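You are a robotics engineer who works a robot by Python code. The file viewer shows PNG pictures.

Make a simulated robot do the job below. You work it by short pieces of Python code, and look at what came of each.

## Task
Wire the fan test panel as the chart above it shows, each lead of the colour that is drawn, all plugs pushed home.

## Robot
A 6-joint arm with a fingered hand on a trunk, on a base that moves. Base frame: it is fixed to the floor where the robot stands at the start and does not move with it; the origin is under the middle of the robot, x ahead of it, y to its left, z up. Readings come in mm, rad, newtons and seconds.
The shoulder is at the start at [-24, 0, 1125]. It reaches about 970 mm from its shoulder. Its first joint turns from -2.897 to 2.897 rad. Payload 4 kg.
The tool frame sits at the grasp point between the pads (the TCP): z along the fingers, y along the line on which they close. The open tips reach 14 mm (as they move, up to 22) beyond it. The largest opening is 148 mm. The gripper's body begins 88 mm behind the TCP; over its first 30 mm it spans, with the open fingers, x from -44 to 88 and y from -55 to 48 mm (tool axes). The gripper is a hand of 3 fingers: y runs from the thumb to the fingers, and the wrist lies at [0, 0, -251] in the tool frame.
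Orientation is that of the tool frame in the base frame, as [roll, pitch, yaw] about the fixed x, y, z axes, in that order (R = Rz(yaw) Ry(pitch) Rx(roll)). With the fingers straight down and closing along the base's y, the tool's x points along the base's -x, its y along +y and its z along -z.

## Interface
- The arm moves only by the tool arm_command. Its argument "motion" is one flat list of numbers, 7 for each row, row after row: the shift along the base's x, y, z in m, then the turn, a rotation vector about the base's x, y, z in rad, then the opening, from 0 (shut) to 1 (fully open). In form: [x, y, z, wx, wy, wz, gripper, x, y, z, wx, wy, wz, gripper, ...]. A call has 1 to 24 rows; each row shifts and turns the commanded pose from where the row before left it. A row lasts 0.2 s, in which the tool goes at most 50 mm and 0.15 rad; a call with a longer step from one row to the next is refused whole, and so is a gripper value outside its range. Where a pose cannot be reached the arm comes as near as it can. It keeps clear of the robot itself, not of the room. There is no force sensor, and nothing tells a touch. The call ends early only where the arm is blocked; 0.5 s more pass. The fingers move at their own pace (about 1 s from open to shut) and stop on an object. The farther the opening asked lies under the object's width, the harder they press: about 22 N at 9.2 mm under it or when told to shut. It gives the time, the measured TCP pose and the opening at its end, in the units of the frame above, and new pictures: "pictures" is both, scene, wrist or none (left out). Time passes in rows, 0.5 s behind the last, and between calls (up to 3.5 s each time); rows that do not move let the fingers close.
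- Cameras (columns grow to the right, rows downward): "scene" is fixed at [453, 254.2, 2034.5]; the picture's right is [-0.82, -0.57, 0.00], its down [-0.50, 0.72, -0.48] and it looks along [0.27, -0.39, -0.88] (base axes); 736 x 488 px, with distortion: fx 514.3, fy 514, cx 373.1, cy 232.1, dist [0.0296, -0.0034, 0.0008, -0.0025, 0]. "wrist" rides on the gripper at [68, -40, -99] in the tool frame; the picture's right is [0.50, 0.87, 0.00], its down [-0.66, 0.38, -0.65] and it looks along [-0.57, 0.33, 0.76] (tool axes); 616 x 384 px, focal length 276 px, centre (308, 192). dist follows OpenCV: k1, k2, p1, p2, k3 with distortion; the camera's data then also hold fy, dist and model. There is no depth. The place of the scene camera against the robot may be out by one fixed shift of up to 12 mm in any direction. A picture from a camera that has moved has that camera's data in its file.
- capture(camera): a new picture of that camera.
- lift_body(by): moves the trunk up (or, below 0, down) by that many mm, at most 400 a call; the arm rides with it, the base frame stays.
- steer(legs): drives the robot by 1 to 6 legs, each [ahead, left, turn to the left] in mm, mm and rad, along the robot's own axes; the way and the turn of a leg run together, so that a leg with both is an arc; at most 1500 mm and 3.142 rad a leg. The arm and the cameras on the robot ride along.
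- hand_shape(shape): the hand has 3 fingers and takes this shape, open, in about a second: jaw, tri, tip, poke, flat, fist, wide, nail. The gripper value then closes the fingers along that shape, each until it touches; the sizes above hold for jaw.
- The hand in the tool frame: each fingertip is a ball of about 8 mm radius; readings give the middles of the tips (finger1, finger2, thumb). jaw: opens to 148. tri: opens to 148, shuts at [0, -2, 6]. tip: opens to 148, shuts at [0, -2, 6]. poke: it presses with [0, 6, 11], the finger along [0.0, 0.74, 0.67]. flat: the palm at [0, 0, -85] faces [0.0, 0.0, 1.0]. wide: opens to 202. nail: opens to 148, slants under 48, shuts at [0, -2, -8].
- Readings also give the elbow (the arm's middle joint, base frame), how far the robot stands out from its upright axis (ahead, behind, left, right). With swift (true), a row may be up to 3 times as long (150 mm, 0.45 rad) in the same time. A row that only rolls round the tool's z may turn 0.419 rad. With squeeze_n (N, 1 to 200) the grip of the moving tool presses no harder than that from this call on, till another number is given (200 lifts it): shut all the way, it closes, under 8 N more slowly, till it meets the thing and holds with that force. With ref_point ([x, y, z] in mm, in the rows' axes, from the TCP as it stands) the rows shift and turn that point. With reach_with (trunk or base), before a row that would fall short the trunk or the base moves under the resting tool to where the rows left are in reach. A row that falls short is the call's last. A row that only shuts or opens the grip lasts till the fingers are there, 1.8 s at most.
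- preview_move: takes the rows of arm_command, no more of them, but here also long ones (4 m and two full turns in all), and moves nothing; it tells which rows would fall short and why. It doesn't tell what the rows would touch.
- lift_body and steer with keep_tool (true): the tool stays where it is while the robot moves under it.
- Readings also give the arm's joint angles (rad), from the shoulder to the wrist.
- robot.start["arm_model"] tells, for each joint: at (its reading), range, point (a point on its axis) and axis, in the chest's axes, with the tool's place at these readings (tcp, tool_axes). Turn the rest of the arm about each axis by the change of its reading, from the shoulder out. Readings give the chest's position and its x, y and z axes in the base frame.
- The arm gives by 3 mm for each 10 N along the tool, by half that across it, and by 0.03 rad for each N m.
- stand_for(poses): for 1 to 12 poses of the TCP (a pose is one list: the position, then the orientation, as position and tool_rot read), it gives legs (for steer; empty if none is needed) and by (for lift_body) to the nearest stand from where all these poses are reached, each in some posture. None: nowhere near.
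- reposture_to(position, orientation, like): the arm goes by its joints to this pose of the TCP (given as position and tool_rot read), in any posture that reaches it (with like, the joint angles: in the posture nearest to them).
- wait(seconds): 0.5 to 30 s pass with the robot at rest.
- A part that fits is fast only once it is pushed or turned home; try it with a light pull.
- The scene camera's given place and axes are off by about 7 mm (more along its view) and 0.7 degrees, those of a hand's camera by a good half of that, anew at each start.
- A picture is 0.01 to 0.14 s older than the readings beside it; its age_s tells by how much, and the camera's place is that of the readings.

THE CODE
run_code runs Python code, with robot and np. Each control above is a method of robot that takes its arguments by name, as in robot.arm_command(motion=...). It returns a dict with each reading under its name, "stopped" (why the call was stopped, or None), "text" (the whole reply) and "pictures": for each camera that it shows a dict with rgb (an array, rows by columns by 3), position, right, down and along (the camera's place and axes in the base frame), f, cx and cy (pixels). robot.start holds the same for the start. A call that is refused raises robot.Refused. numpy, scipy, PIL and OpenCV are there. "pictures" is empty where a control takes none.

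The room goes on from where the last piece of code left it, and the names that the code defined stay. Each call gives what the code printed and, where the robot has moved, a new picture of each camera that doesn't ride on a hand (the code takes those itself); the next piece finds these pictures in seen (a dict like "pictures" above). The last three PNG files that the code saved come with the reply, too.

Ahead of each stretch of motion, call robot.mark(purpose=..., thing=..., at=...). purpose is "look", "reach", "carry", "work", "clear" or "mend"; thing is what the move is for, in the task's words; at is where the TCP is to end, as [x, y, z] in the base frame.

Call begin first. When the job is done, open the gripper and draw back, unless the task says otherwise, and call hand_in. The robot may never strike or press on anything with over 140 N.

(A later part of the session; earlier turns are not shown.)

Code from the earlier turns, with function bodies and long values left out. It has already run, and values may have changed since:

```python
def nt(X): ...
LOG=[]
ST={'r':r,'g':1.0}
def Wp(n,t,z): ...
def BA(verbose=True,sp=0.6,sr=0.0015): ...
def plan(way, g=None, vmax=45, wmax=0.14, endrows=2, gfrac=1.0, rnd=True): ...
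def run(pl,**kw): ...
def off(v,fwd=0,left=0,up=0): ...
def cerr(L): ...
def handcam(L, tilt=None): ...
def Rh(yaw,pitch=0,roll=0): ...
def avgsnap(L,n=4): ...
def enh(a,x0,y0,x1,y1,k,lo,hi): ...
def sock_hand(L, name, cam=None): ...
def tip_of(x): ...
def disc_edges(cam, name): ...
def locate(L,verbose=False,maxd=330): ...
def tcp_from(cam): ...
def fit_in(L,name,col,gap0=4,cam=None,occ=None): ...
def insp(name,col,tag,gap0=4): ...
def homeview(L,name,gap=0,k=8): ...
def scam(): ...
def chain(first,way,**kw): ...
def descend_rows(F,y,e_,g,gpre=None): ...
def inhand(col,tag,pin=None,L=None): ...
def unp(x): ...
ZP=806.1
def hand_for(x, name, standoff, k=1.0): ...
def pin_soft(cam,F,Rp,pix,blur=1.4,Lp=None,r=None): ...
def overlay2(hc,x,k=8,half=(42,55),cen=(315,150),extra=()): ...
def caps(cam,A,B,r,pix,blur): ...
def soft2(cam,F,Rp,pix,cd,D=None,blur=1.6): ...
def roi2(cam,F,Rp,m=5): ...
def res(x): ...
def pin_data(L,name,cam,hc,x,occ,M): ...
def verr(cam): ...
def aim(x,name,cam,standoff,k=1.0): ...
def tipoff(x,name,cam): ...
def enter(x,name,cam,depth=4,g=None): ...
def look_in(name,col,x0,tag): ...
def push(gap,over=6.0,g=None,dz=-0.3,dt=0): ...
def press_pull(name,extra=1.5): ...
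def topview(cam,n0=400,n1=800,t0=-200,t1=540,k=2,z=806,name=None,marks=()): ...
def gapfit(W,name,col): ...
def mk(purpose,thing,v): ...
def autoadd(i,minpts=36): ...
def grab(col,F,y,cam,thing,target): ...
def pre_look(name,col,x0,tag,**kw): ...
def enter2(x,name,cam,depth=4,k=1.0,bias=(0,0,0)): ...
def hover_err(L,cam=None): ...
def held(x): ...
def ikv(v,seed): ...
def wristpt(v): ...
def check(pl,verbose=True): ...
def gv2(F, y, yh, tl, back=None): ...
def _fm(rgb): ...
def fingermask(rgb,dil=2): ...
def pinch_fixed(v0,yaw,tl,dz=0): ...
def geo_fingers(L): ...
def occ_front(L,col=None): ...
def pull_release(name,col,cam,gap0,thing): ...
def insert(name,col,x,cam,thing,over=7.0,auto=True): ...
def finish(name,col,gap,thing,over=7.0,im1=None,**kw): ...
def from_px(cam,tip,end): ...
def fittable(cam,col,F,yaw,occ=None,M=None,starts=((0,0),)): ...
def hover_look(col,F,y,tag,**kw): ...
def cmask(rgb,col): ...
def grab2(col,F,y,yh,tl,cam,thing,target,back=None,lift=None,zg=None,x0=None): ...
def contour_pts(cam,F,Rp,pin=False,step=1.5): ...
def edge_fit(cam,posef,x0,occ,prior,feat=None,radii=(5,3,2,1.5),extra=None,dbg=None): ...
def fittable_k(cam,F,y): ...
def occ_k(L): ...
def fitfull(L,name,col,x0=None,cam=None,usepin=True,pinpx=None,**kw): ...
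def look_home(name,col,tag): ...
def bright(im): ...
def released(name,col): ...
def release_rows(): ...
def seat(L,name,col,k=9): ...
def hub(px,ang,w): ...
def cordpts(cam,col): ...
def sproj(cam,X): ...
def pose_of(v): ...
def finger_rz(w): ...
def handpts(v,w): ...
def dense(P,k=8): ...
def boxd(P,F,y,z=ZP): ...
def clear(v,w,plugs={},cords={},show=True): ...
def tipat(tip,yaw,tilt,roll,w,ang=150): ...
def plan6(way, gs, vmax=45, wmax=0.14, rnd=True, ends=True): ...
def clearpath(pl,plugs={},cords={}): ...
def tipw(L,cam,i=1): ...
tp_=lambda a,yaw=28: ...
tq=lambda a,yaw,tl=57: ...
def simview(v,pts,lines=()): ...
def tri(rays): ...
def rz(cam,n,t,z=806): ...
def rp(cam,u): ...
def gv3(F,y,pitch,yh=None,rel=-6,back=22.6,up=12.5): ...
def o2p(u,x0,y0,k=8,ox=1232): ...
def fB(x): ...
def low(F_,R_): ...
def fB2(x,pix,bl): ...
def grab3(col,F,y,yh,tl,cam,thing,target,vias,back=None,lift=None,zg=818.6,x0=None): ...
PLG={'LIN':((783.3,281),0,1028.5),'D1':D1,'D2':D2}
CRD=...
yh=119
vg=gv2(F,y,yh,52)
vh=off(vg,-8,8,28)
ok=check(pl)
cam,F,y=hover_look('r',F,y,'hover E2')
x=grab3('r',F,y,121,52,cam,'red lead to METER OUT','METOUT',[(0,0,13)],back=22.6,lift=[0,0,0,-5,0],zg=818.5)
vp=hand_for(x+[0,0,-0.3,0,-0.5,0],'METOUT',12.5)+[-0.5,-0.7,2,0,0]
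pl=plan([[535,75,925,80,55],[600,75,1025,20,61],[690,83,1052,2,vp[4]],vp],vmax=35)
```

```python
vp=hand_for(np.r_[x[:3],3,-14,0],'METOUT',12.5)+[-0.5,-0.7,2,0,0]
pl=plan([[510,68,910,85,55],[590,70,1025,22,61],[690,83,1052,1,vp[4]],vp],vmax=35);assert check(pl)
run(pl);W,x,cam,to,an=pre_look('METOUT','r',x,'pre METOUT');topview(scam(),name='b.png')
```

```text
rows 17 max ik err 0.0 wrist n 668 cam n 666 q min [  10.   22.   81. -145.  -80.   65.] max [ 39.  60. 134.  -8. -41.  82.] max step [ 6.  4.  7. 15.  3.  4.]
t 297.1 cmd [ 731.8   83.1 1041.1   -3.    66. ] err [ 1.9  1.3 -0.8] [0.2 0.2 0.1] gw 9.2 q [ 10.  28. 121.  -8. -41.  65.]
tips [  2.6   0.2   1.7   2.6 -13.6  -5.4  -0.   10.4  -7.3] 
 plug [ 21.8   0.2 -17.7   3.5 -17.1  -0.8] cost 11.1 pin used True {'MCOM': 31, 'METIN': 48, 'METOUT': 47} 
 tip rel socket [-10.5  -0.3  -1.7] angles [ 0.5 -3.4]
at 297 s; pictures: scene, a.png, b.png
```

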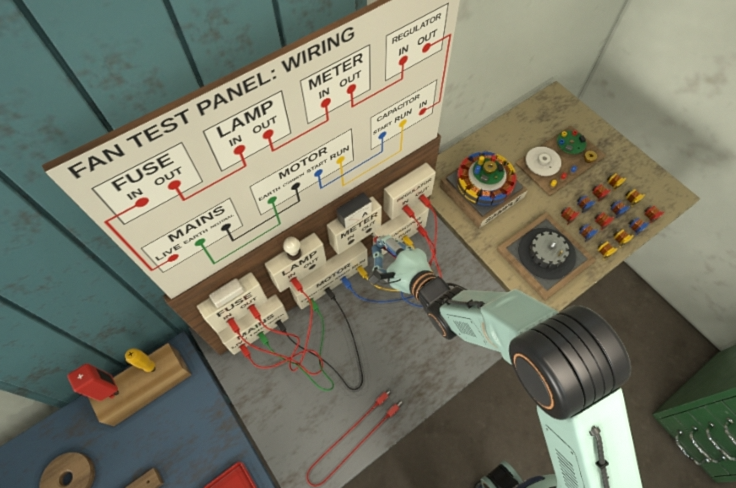

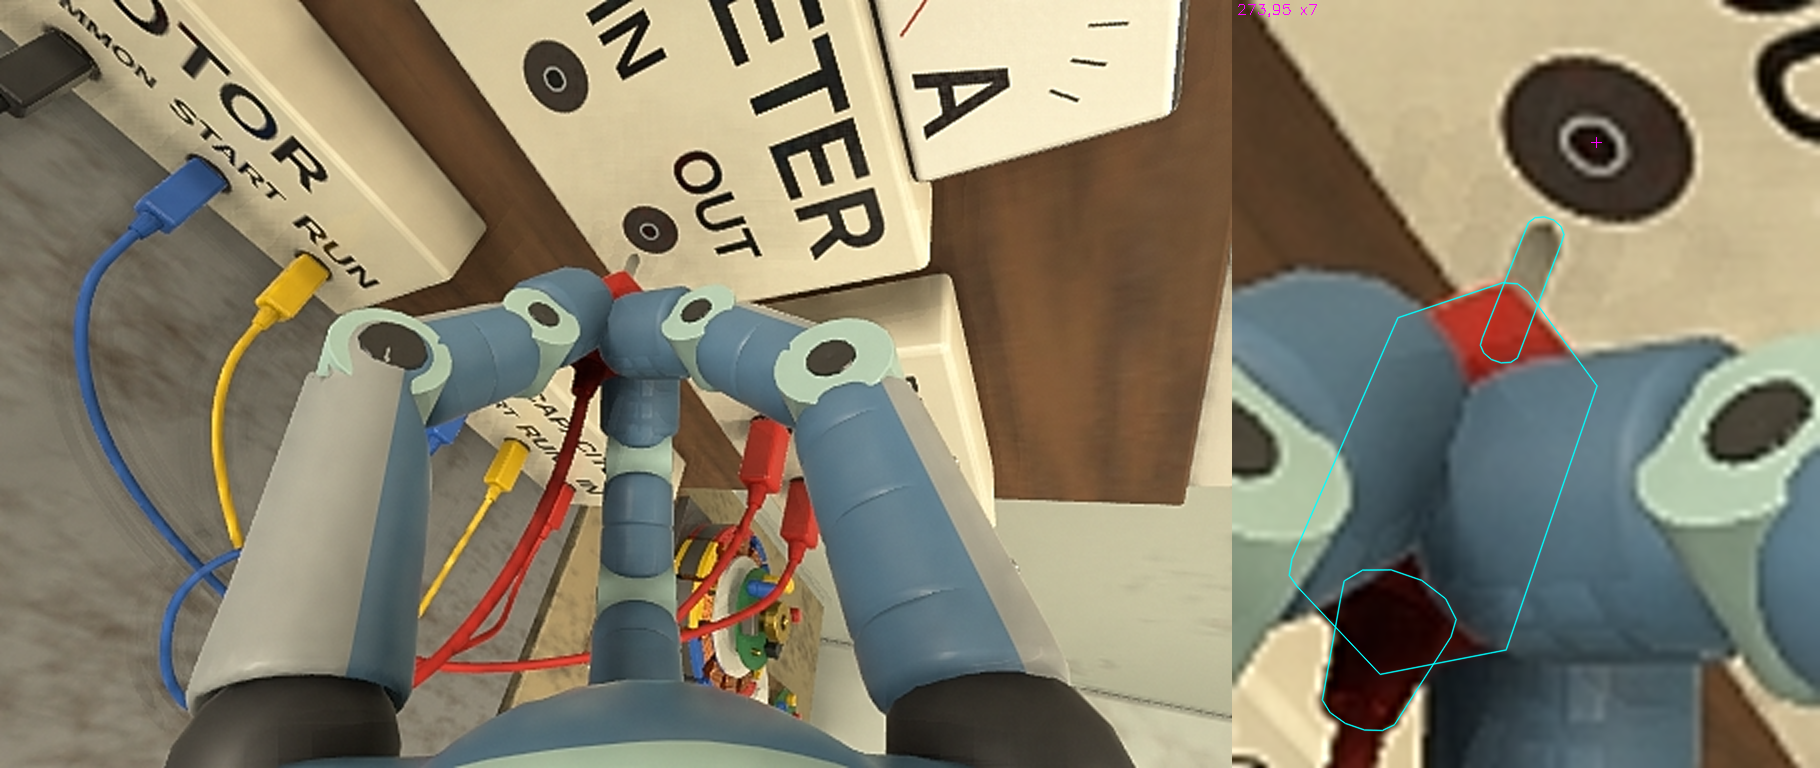

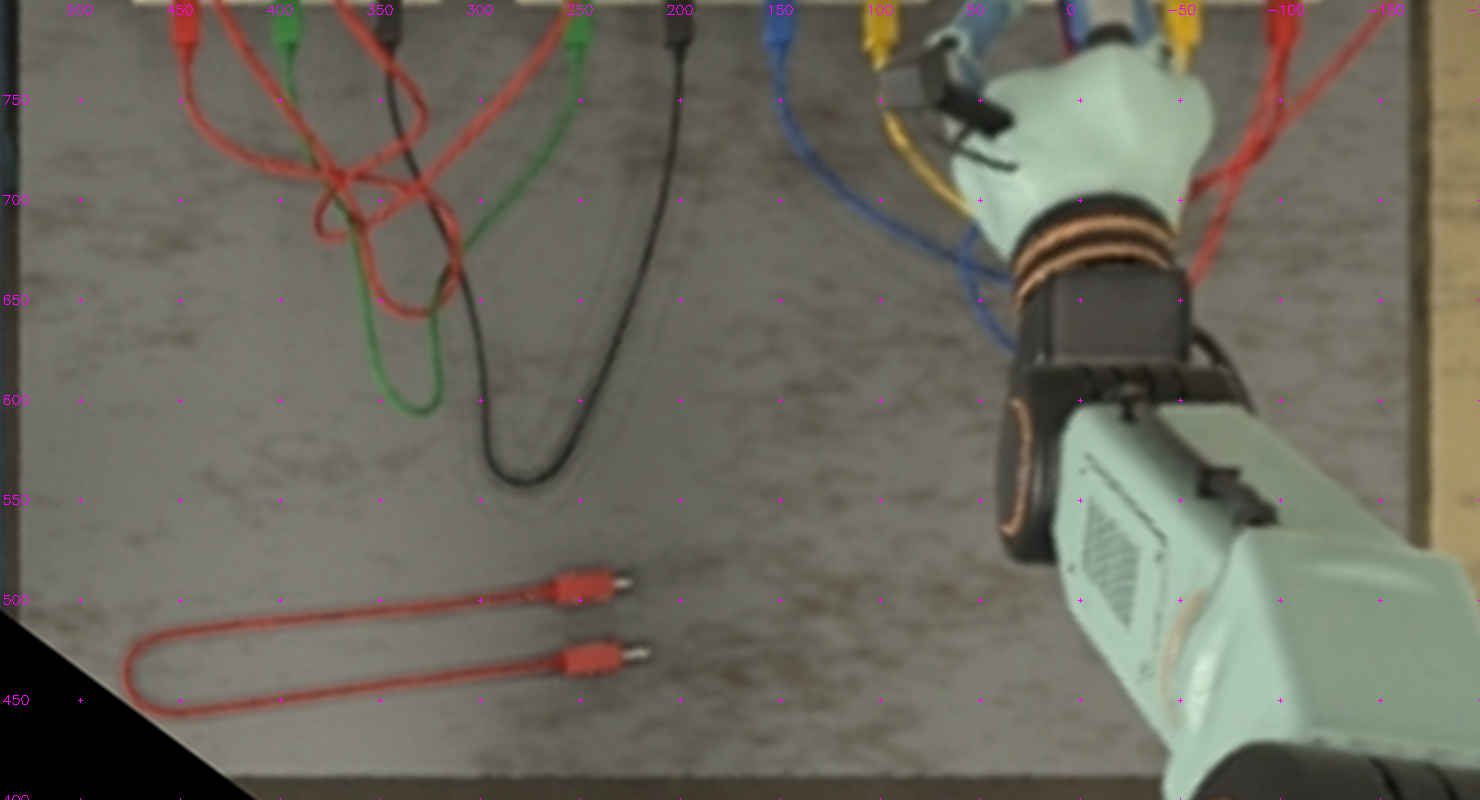

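```python
ok,x,cam,Fw=insert('METOUT','r',x+[0,0,-0.1,0,-0.3,0],cam,'red plug in METER OUT');print(ok)
```

```text
t 298.6 cmd [ 745.9   83.8 1040.6   -3.5   69.4] err [ 1.7  1.9 -1.3] [-0.2  0.2  0.1] gw 8.8 q [  9.  31. 120.  -6. -46.  63.]
tips [  2.6   0.2   1.7   2.6 -12.4  -6.6   0.5  10.9  -8.2] 
 plug [ 21.    0.8 -17.7   3.5 -18.1  -0.4] front rel socket [-11.5   0.8   0.2] angles [ 0.  -0.9] defl [ 1.1  0.9 -1.1] cost 10.1
t 300.5 cmd [ 764.4   83.8 1039.    -3.5   69.4] err [-6.7  1.4  1. ] [-0.1  0.2  0.2] gw 10.7 q [  9.  32. 117.  -6. -44.  63.]
push METOUT tips [  0.7   0.3   0.7   1.8 -12.   -6.2   0.4  11.1  -8. ] gap -1.3 angles [2.6 4.1 0.1] defl [-4.8  0.6  0.5] tcp-socket [-24.2   1.3  10.8]
t 301.2 cmd [ 757.1   83.8 1041.1   -3.5   69.4] err [ 0.2  1.5 -0.6] [-0.1  0.2  0.1] gw 10.8 q [  9.  32. 117.  -6. -44.  63.]
pull METOUT tips [  0.7   0.3   0.7   1.8 -12.   -6.2   0.4  11.1  -8. ] gap -1.2 angles [ 2.   2.8 -0.4] defl [ 2.   0.9 -1.2] tcp-socket [-24.7   1.5  11.3]
t 302.9 cmd [ 741.1   85.8 1057.1   -3.5   69.4] err [ 2.   1.7 -1.6] [-0.2  0.2  0.2] gw 25.3 q [  9.  28. 120.  -6. -44.  63.]
True
at 303 s; pictures: scene, c.png, a.png, b.png
```

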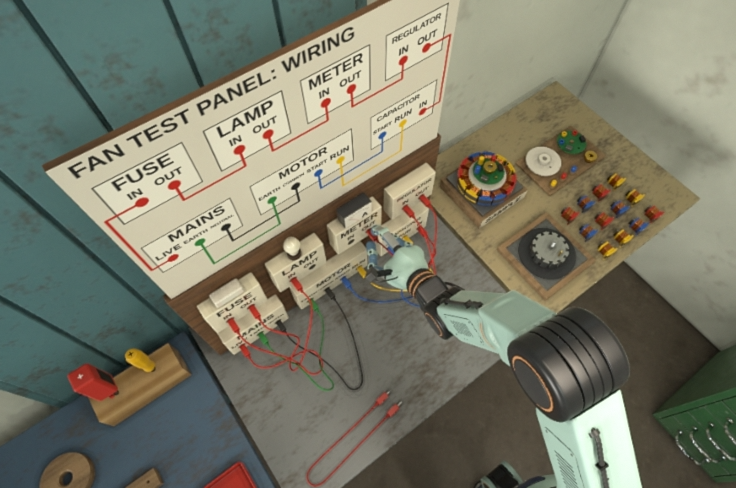

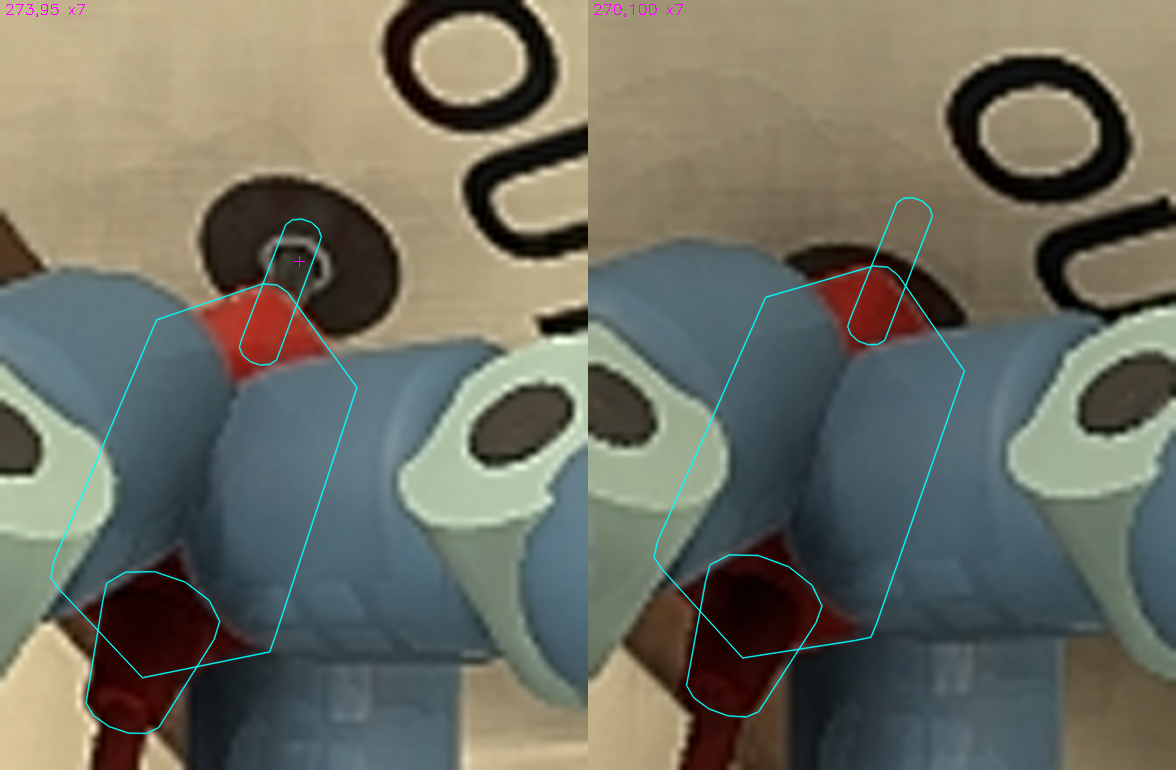

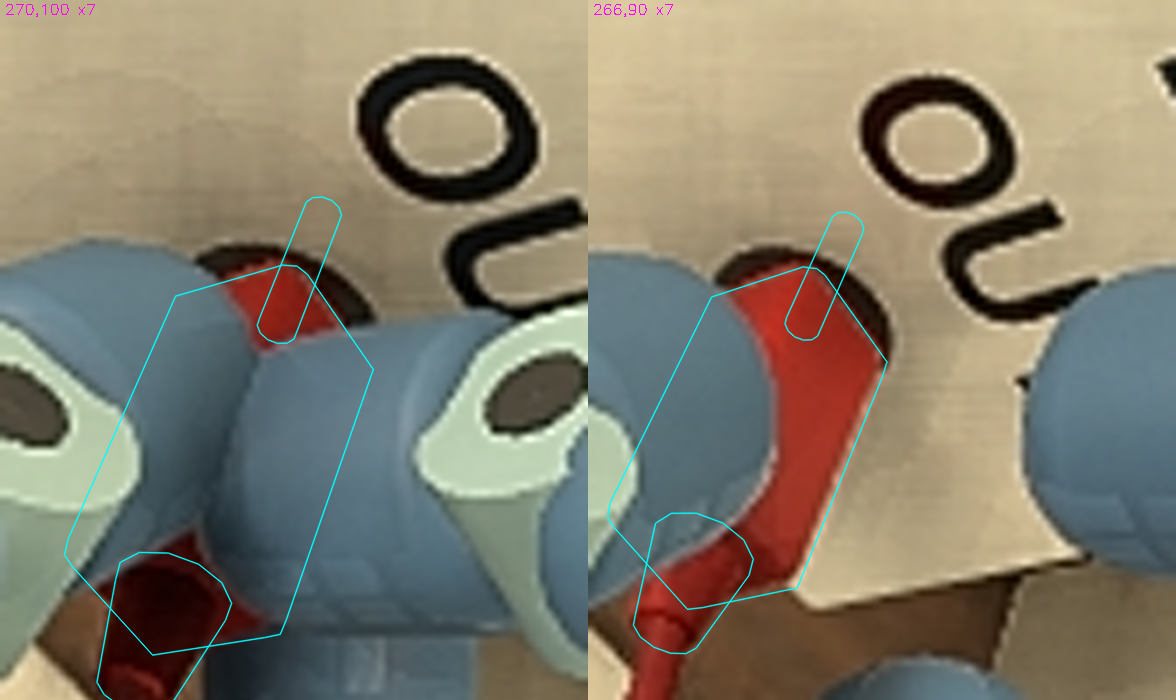

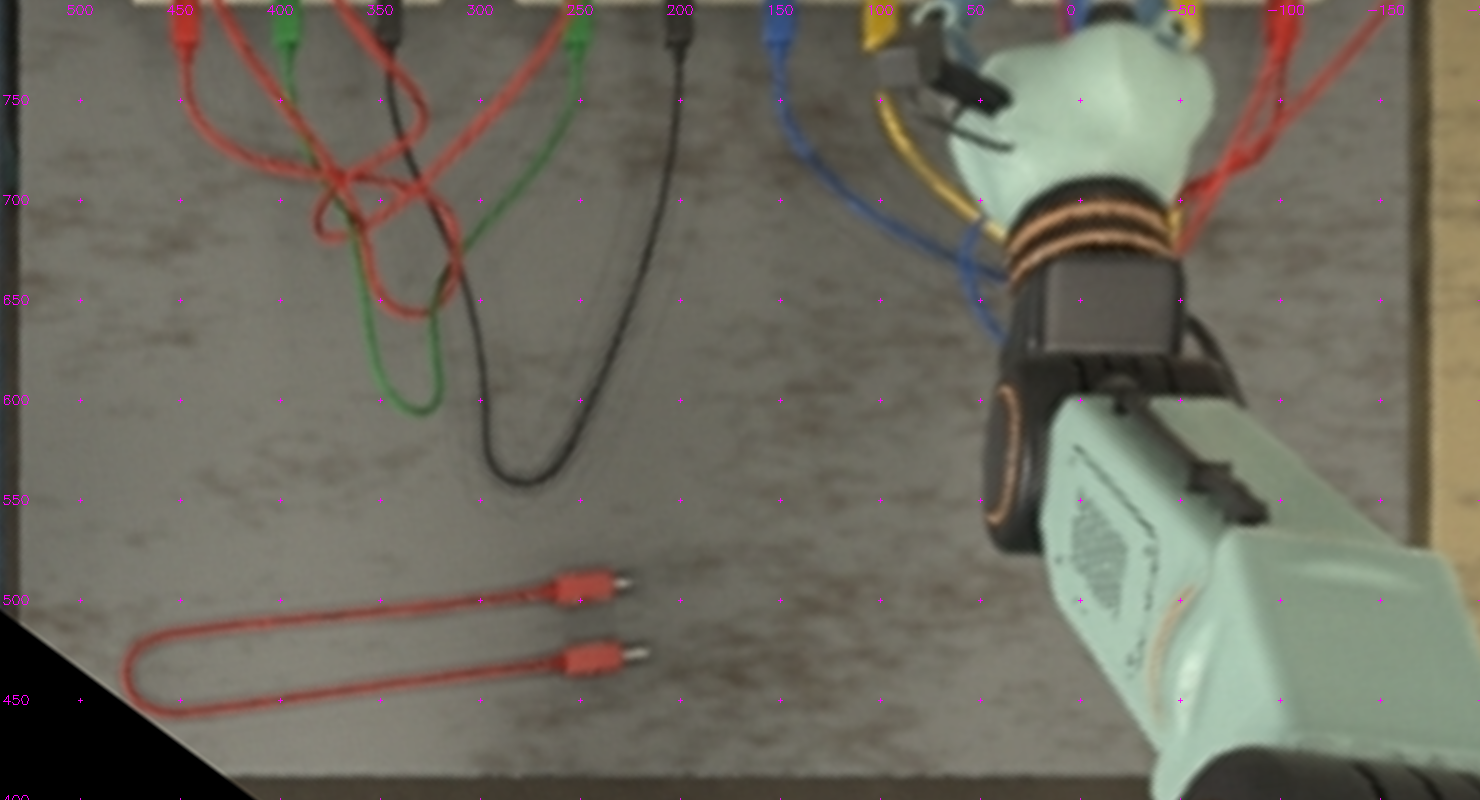

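```python
for i,L in enumerate(LOG):
    if L['tag'] in('pre RIN','pre METOUT','in METOUT','released METOUT'): autoadd(i)
CAL,SK,CV,SC,TC=BA(1)
sc=scam();cL=locate([L for L in LOG if L['tag']=='lift'][-1])
print('green top',tri([rp(cL,(599,114)),rz(sc,594,330)]));print('black end',tri([rp(cL,(436,122)),rz(sc,557,278)]))
a1=fittable(cL,'r',Wp(508,234,ZP),-84);a2=fittable(cL,'r',Wp(472,230,ZP),-84);print(nt(a1[0]),a1[1:],nt(a2[0]),a2[1:])
topview(sc,n0=440,n1=540,t0=200,t1=300,k=8,marks=[(Wp(507.5,234.5,ZP),-85),(Wp(472,230,ZP),-84)],name='b.png')
for yw in(-110,-125,-140): check([(np.array([560,90,819,yw,52.]),0)])
```

```text
he [-2.4  3.  -3.9  1.8  2.9  5. ] +- [0.3 0.5 0.5 1.  0.7 0.9]
sc [-1.7  5.2  3.7 -7.6  3.6  8.9] +- [2.6 2.6 1.7 2.1 2.2 1.4]
n 783.78 +- 0.45
yaw 1.44 +- 1.02
zl 868.66 +- 0.49
zu 1028.66 +- 0.44
zp 806.35 +- 0.71
t [445.1 396.8 348.8 259.  210.9 162.9 114.9  20.4 -27.7 -76.6 431.  383.3 281.1 233.  131.2  83.  -19.2 -67.1] +- 
cost 49.8418449230213 438 []
green top (array([570.5, 336. , 926.9]), [1.4, 1.4])
black end (array([555.8, 279. , 817.4]), [0.8, 0.8])
[508.1 235.1 806.1] (np.float64(-84.69969438180766), np.float64(0.4341926287400583)) [472.6 230.7 806.1] (np.float64(-84.48368064711713), np.float64(0.5046936558855762))
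rows 1 max ik err 0.0 wrist n 692 cam n 657 q min [-11.  61.  85. 134. -70.  36.] max [-11.  61.  85. 134. -70.  36.] max step 
rows 1 max ik err 0.0 wrist n 737 cam n 658 q min [ -7.  65.  74. 144. -79.  36.] max [ -7.  65.  74. 144. -79.  36.] max step 
rows 1 max ik err 0.0 wrist n 771 cam n 652 q min [ -4.  69.  64. 153. -88.  39.] max [ -4.  69.  64. 153. -88.  39.] max step
at 303 s; pictures: b.png
```

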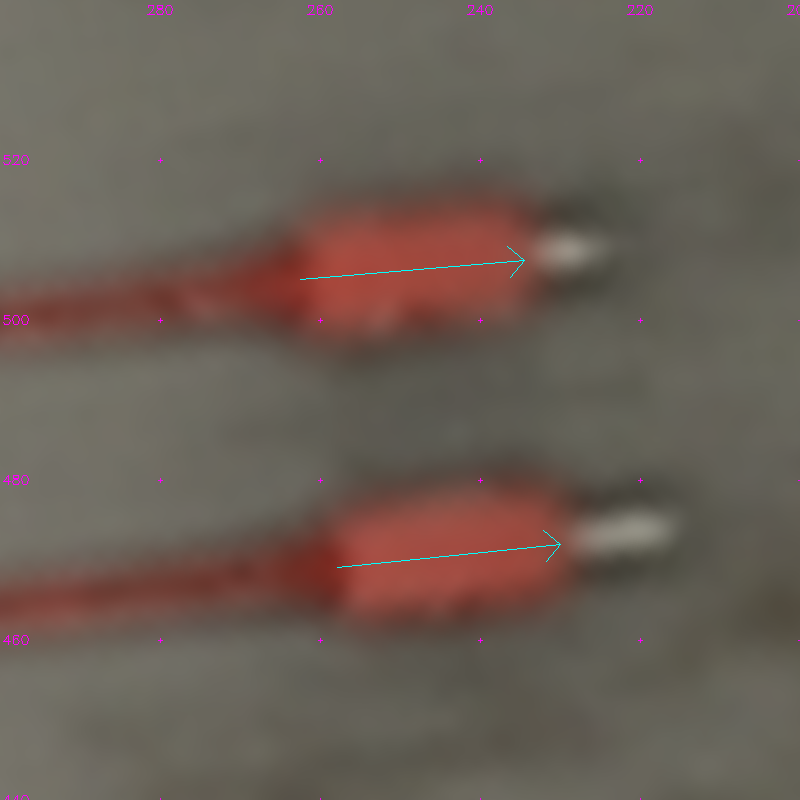

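```python
A1=((508,234.5),-85);A2=((472.3,230.3),-84)
CRD={'green':dense([[680,362,895],[620,357,915],[580,350,926],[570,336,927],[578,322,915],[620,322,880],[650,322,850]]),'black':dense([[660,312,845],[600,298,825],[565,294,818],[556,279,817],[565,263,818],[620,238,830],[700,212,855]])}
for nm,me,ot in(('A1',A1,A2),('A2',A2,A1)):
    for dy in(-8,0,5,10):
        for w,back,tl in((24,22.6,52),(21,23.5,48)):
            v=gv2(Wp(*me[0],ZP),me[1],me[1]+dy,tl,back=back);o=clear(v,w,{'ot':ot},CRD,False);print(nm,dy,w,back,tl,o['ot'],o['green'],o['black'],end=' | ')
        print()
```

```text
A1 -8 24 22.6 52 (3.2, 'f2') (-9.5, 'cam') (4.0, 'th') | A1 -8 21 23.5 48 (4.3, 'f2') (-2.7, 'cam') (5.3, 'th') | 
A1 0 24 22.6 52 (0.6, 'f2') (-20.4, 'cam') (10.1, 'th') | A1 0 21 23.5 48 (1.8, 'f2') (-13.1, 'cam') (11.0, 'th') | 
A1 5 24 22.6 52 (-1.3, 'f2') (-18.9, 'cam') (13.6, 'th') | A1 5 21 23.5 48 (-0.1, 'f2') (-15.7, 'cam') (14.3, 'th') | 
A1 10 24 22.6 52 (-3.1, 'f2') (-13.9, 'cam') (16.8, 'th') | A1 10 21 23.5 48 (-2.1, 'f2') (-15.0, 'cam') (17.4, 'th') | 
A2 -8 24 22.6 52 (-3.4, 'th') (10.3, 'cam') (34.0, 'th') | A2 -8 21 23.5 48 (-2.3, 'th') (14.7, 'cam') (35.2, 'th') | 
A2 0 24 22.6 52 (-0.3, 'th') (13.0, 'cam') (42.3, 'th') | A2 0 21 23.5 48 (0.9, 'th') (15.1, 'cam') (43.2, 'th') | 
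A2 5 24 22.6 52 (1.5, 'th') (16.2, 'cam') (47.0, 'th') | A2 5 21 23.5 48 (2.7, 'th') (16.9, 'cam') (47.7, 'th') | 
A2 10 24 22.6 52 (3.2, 'th') (20.8, 'cam') (51.2, 'th') | A2 10 21 23.5 48 (4.3, 'th') (19.9, 'cam') (51.9, 'th') |
at 303 s; pictures: none, as the robot has not moved
```

```python
PLG={'A1':A1,'METOUT':((783.7,83),0,1028.6),'LIN':((783.3,281),0,1028.5)}
CRD['met']=dense([[745,83,1028],[725,80,1018],[700,70,980],[670,45,910]])
F=Wp(*A2[0],ZP);y=A2[1];yh=y+5
vg=gv2(F,y,yh,52);vh=off(vg,-6,6,28)
pl=plan([[688,90,1080,-4,64],[540,170,1000,-45,56],[470,235,890,-76,52],vh],g=24/148,vmax=46);ok=check(pl);clearpath(pl,PLG,CRD);clear(vg,24,PLG,CRD);check([(vg,0)])
assert ok
mk('reach','last red lead, first plug',vg);run(pl)
cam,F,y=hover_look('r',F,y,'hover A2');a=fittable(cam,'r',Wp(*A1[0],ZP),A1[1]);print(nt(a[0]),a[1:])
```

```text
rows 12 max ik err 0.0 wrist n 531 cam n 650 q min [-38.  17. 108.  -6. -63.  41.] max [  9.  52. 137. 125. -39.  64.] max step [ 7.  7.  7. 20.  4.  8.]
{'bench': (27.4, 'f2', 11), 'panel': (29.6, 'f1', 0), 'A1': (15.8, 'th', 11), 'METOUT': (19.0, 'f2', 0), 'LIN': (147.3, 'th', 0), 'green': (13.3, 'cam', 11), 'black': (51.0, 'th', 11), 'met': (17.4, 'f2', 0)}
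{'bench': (-0.6, 'f2'), 'panel': (228.2, 'cam'), 'A1': (1.5, 'th'), 'METOUT': (316.6, 'cam'), 'LIN': (225.8, 'cam'), 'green': (16.2, 'cam'), 'black': (47.0, 'th'), 'met': (274.2, 'f1')}
rows 1 max ik err 0.0 wrist n 487 cam n 545 q min [-37.  56. 108. 123. -61.  50.] max [-37.  56. 108. 123. -61.  50.] max step 
t 305.8 cmd [474.7 259.8 846.8 -79.   52. ] err [-0.2  2.  -2. ] [-0.  -0.   0.1] gw 26.0 q [-38.  53. 108. 125. -63.  47.]
plug [471.8 228.7 806.1] -82.9 rms 0.037
[507.8 233.1 806.1] (np.float64(-83.26899248345646), np.float64(0.10855453162065375))
at 306 s; pictures: scene, a.png
```

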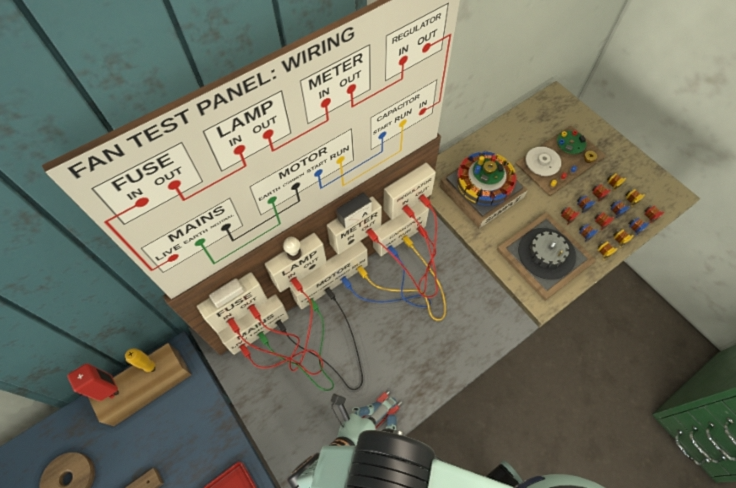

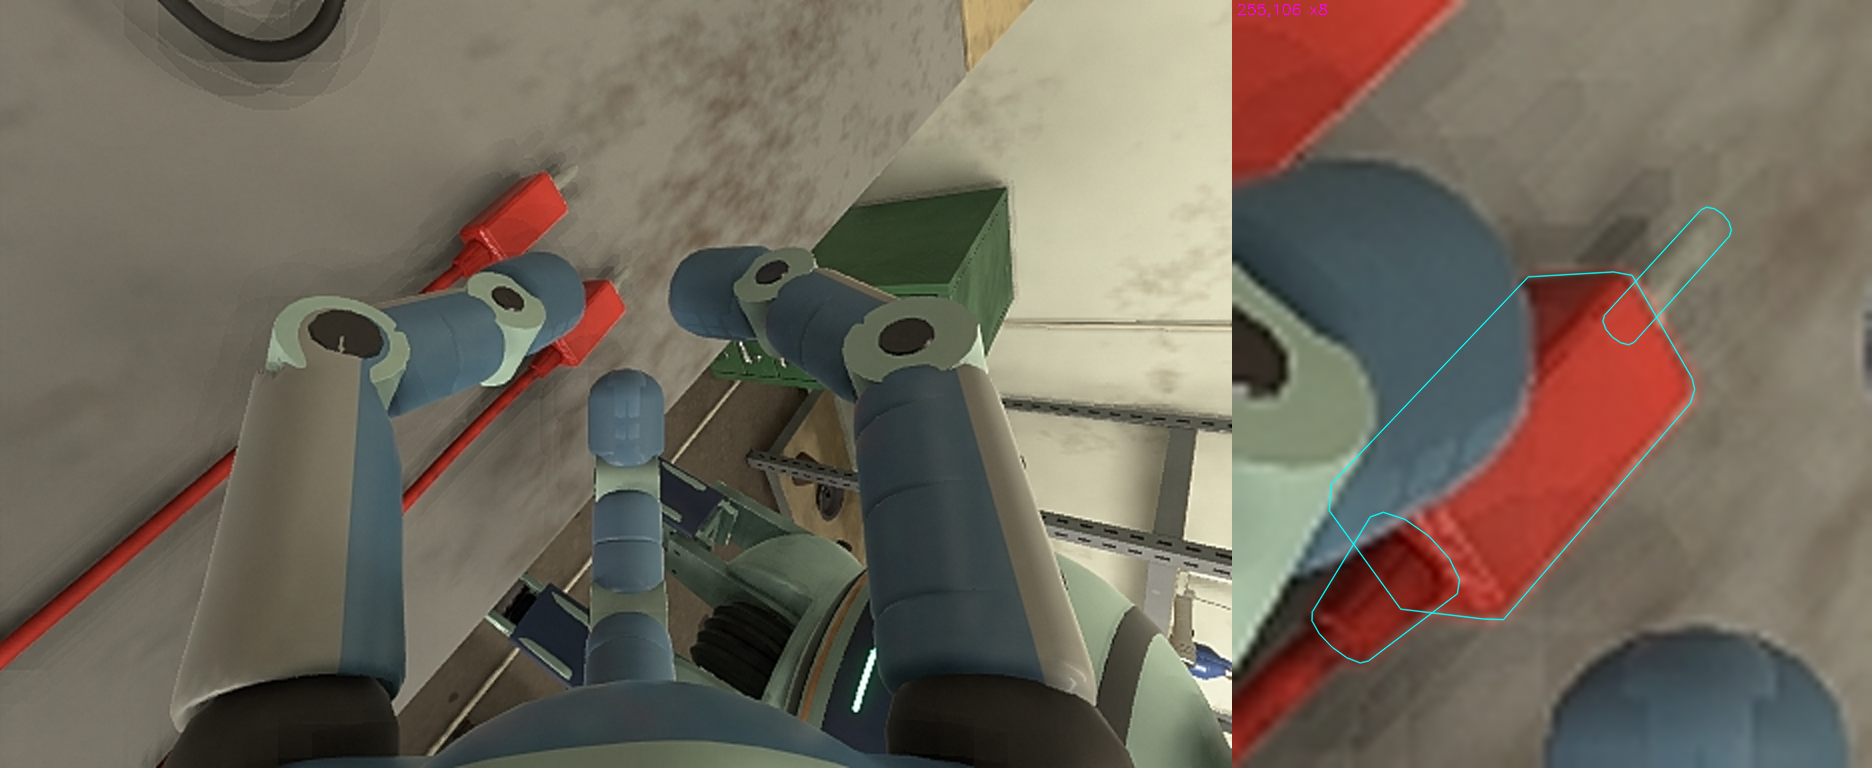

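```python
import inspect
print(ST['cmd'],F,nt(F),y)
print(PLG.keys(),CRD.keys())
```

```text
[474.7 259.8 846.8 -79.   52. ] [520.9  59.9 806.1] [471.8 228.7 806.1] -82.85138578075323
dict_keys(['A1', 'METOUT', 'LIN']) dict_keys(['green', 'black', 'met'])
at 306 s; pictures: none, as the robot has not moved
```

```python
x=grab3('r',F,y,y+5,52,cam,'red lead to LAMP OUT','LOUT',[(0,0,13)],back=22.5,lift=[0,0,0,4,0],zg=818.5)
print(x, ST['cmd'])
try: print(held(x))
except Exception as e: print('held:',e)
```

```text
hover err [ 0.3  1.  -0.8  0.   0. ]
rows 7 max ik err 0.0 wrist n 489 cam n 547 q min [-38.  53. 109. 122. -62.  48.] max [-37.  55. 110. 124. -60.  51.] max step [0. 1. 1. 1. 1. 1.]
t 307.9 cmd [468.8 249.9 819.3 -77.9  52. ] err [ 1.9  2.1 -2.7] [-0.2 -0.1 -0.1] gw 15.3 q [-37.  56. 109. 122. -61.  51.]
closed tips [  5.4   0.4   3.2  -0.5 -12.7  -6.7  -0.1   9.5  -7.3]
t 308.9 cmd [468.4 251.9 842.3 -73.9  52. ] err [-0.2  1.4 -3.4] [ 0.1  0.2 -0.1] gw 14.3 q [-39.  52. 112. 119. -60.  50.]
tips [  2.6   0.4   1.4   2.  -13.7  -6.9  -0.1   9.5  -7.3] 
 plug [ 20.4  -1.6 -15.4  -1.1 -11.1  -0. ] cost 5.2
[ 20.4  -1.6 -15.4  -1.1 -11.1  -0. ] [468.4 251.9 842.3 -73.9  52. ]
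True
at 309 s; pictures: scene, b.png
```

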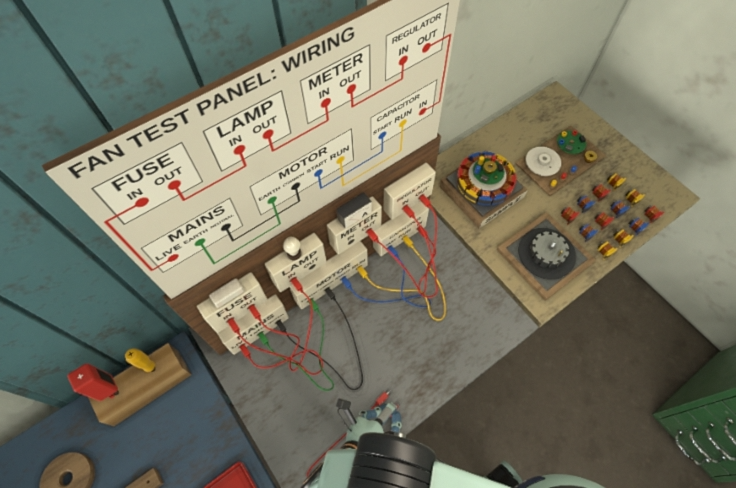

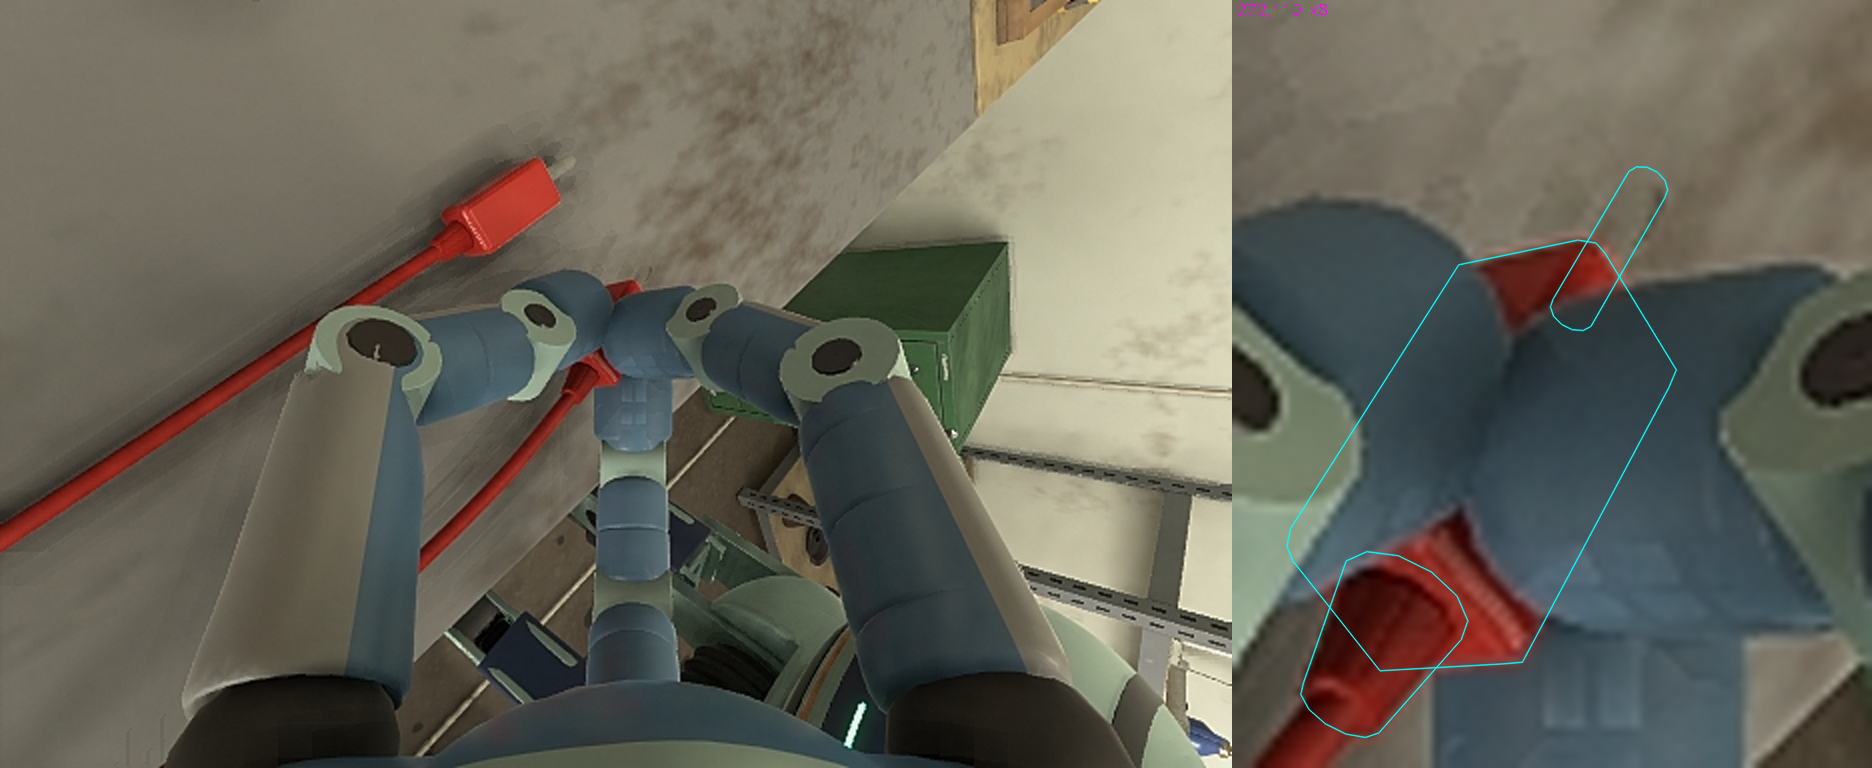

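```python
vp=hand_for(x+np.array([0,0,-0.3,0,-0.5,0]),'LOUT',12.5)+np.array([-0.5,-0.7,2,0,0])
print(vp)
way=[[500,180,858,-62,54],[590,125,872,-35,57],[630,165,968,-10,62],[680,225,1048,0,vp[4]],vp]
pl=plan(way,vmax=35)
check(pl)
print(clearpath(pl,{k:v for k,v in PLG.items() if k!='A1'},CRD))
print(type(pl), [np.round(p,1) for p in (pl[0] if isinstance(pl,tuple) else pl)][:40] if not isinstance(pl,dict) else pl.keys())
```

```text
[ 733.5  233.4 1041.9    1.1   63.6]
rows 15 max ik err 0.0 wrist n 554 cam n 665 q min [-37.  24. 116.  14. -60.  52.] max [ -8.  50. 136. 114. -37.  60.] max step [ 5.  4.  6. 13.  5.  3.]
{'bench': (28.3, 'th', 0), 'panel': (32.2, 'f1', 14), 'METOUT': (114.5, 'f2', 14), 'LIN': (29.3, 'th', 14), 'green': (23.9, 'cam', 0), 'black': (54.5, 'th', 1), 'met': (97.1, 'f1', 7)}
{'bench': (28.3, 'th', 0), 'panel': (32.2, 'f1', 14), 'METOUT': (114.5, 'f2', 14), 'LIN': (29.3, 'th', 14), 'green': (23.9, 'cam', 0), 'black': (54.5, 'th', 1), 'met': (97.1, 'f1', 7)}
Traceback (most recent call last):
  File "code165", line 7, in <module>
    print(type(pl), [np.round(p,1) for p in (pl[0] if isinstance(pl,tuple) else pl)][:40] if not isinstance(pl,dict) else pl.keys())
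                     ~~~~~~~~^^^^^
ValueError: setting an array element with a sequence. The requested array has an inhomogeneous shape after 1 dimensions. The detected shape was (2,) + inhomogeneous part.
at 309 s; pictures: none, as the robot has not moved
```

```python
run(pl)
W,x,cam,to,an=pre_look('LOUT','r',x,'lout_pre')
print(x,to,an)
```

```text
t 312.4 cmd [ 733.5  233.4 1041.9    1.1   63.6] err [ 2.5  0.4 -3. ] [ 0.   0.1 -0.1] gw 14.6 q [ -8.  28. 119.  14. -37.  52.]
tips [  1.6   1.5   1.6   0.6 -12.6  -7.2  -0.1   9.5  -7.3] 
 plug [ 19.9  -0.7 -16.2   0.5 -12.9   0.4] cost 10.1 pin used True {'NEU': 35, 'LOUT': 48, 'METIN': 39} 
 tip rel socket [-10.4   0.8  -1.1] angles [ 1.6 -1.2]
[ 19.9  -0.7 -16.2   0.5 -12.9   0.4] [-10.4   0.8  -1.1] [ 1.6 -1.2]
at 312 s; pictures: scene, a.png
```

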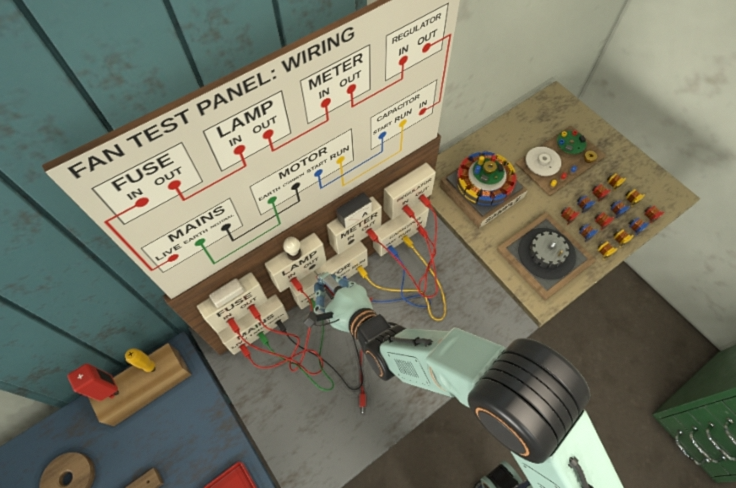

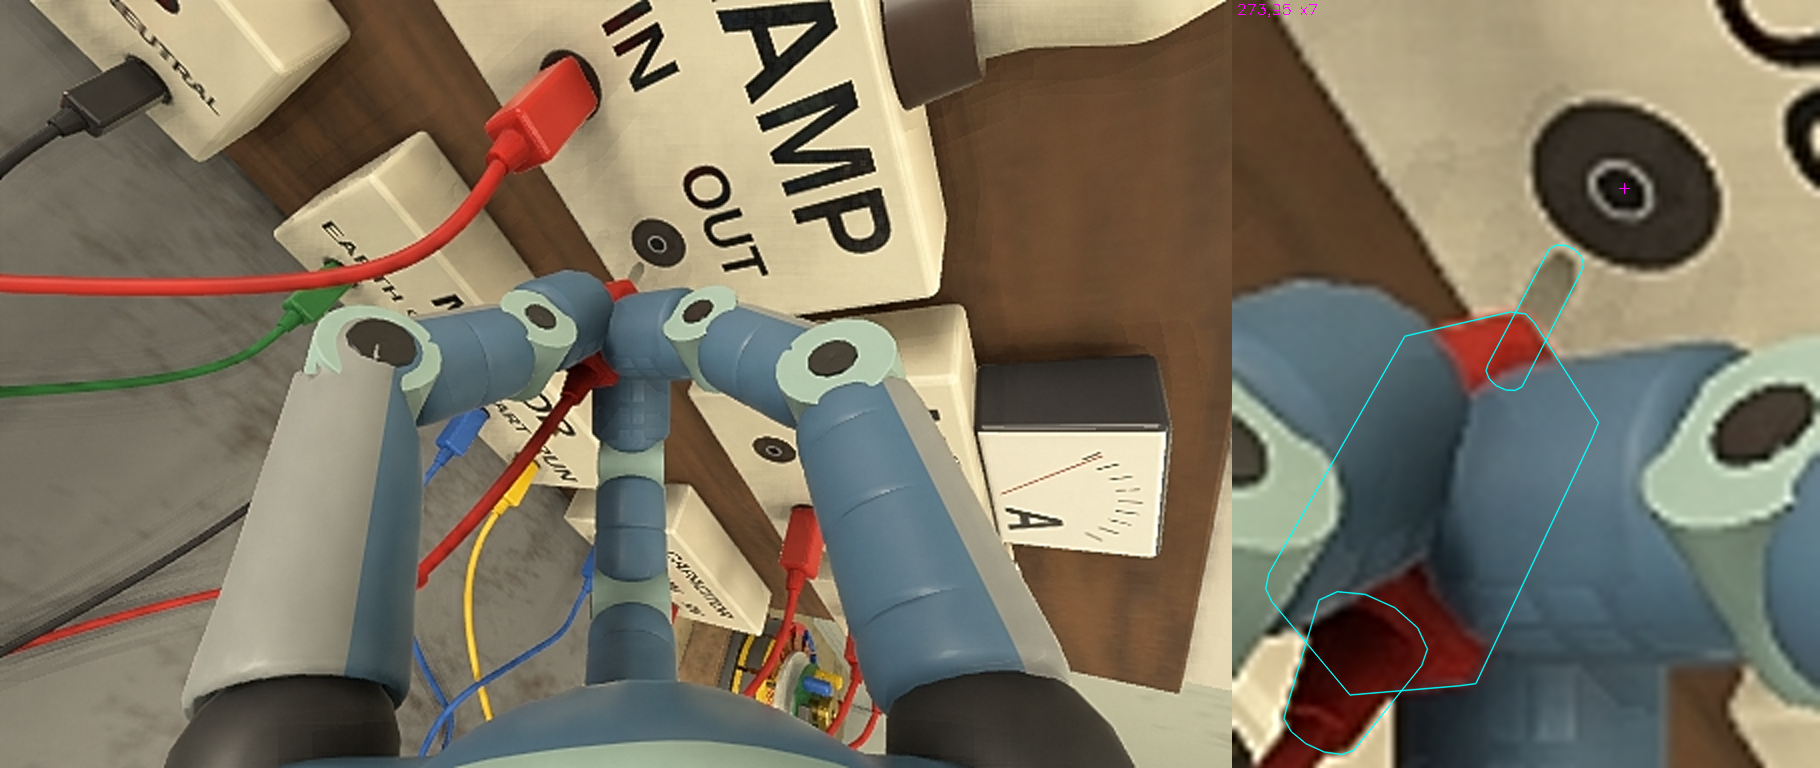

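```python
ok,x,cam,Fw=insert('LOUT','r',x,cam,'red plug in LAMP OUT')
print(ok,x,Fw,ST['cmd'])
```

```text
t 313.9 cmd [ 747.9  233.7 1042.2   -0.5   64.9] err [ 1.6  0.7 -2.4] [-0.1  0.2 -0.1] gw 13.7 q [ -9.  30. 117.  17. -38.  50.]
tips [  3.8  -0.1   0.5   0.6 -12.6  -7.2  -0.1   9.5  -7.3] 
 plug [ 19.8  -0.7 -16.5   0.4 -13.8   0.4] front rel socket [-11.1   0.2   0.6] angles [-0.1 -1.1] defl [ 1.8  0.4 -1.1] cost 7.1
t 315.8 cmd [ 766.   233.7 1040.5   -0.5   64.9] err [-3.5  0.6 -0.1] [0.1 0.3 0.2] gw 15.2 q [ -9.  31. 114.  17. -36.  50.]
push LOUT tips [  2.7   0.6   1.3  -0.4 -12.9  -7.   -0.7  10.6  -6.1] gap -1.0 angles [ 1.1  1.5 -0.3] defl [-3.5  0.2 -0.8] tcp-socket [-21.2   0.9  11. ]
t 316.7 cmd [ 759.9  233.7 1042.7   -0.5   64.9] err [ 2.   0.7 -3.8] [-0.1  0.3 -0.1] gw 15.2 q [ -9.  31. 114.  17. -37.  50.]
pull LOUT tips [  2.7   0.6   1.3  -0.4 -12.9  -7.   -0.7  10.6  -6.1] gap -1.6 angles [ 2.7  3.4 -0.3] defl [ 1.5  0.2 -2.9] tcp-socket [-22.3   0.8  11.2]
t 317.8 cmd [ 743.9  235.7 1058.7   -0.5   64.9] err [ 1.3 -0.2 -3.1] [-0.   0.1  0.1] gw 23.4 q [ -9.  27. 118.  18. -36.  49.]
True [ 19.8  -0.7 -16.5   0.4 -13.8   0.4] [-11.1   0.2   0.6] [ 743.9  235.7 1058.7   -0.5   64.9]
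at 318 s; pictures: scene, c.png, a.png, b.png
```

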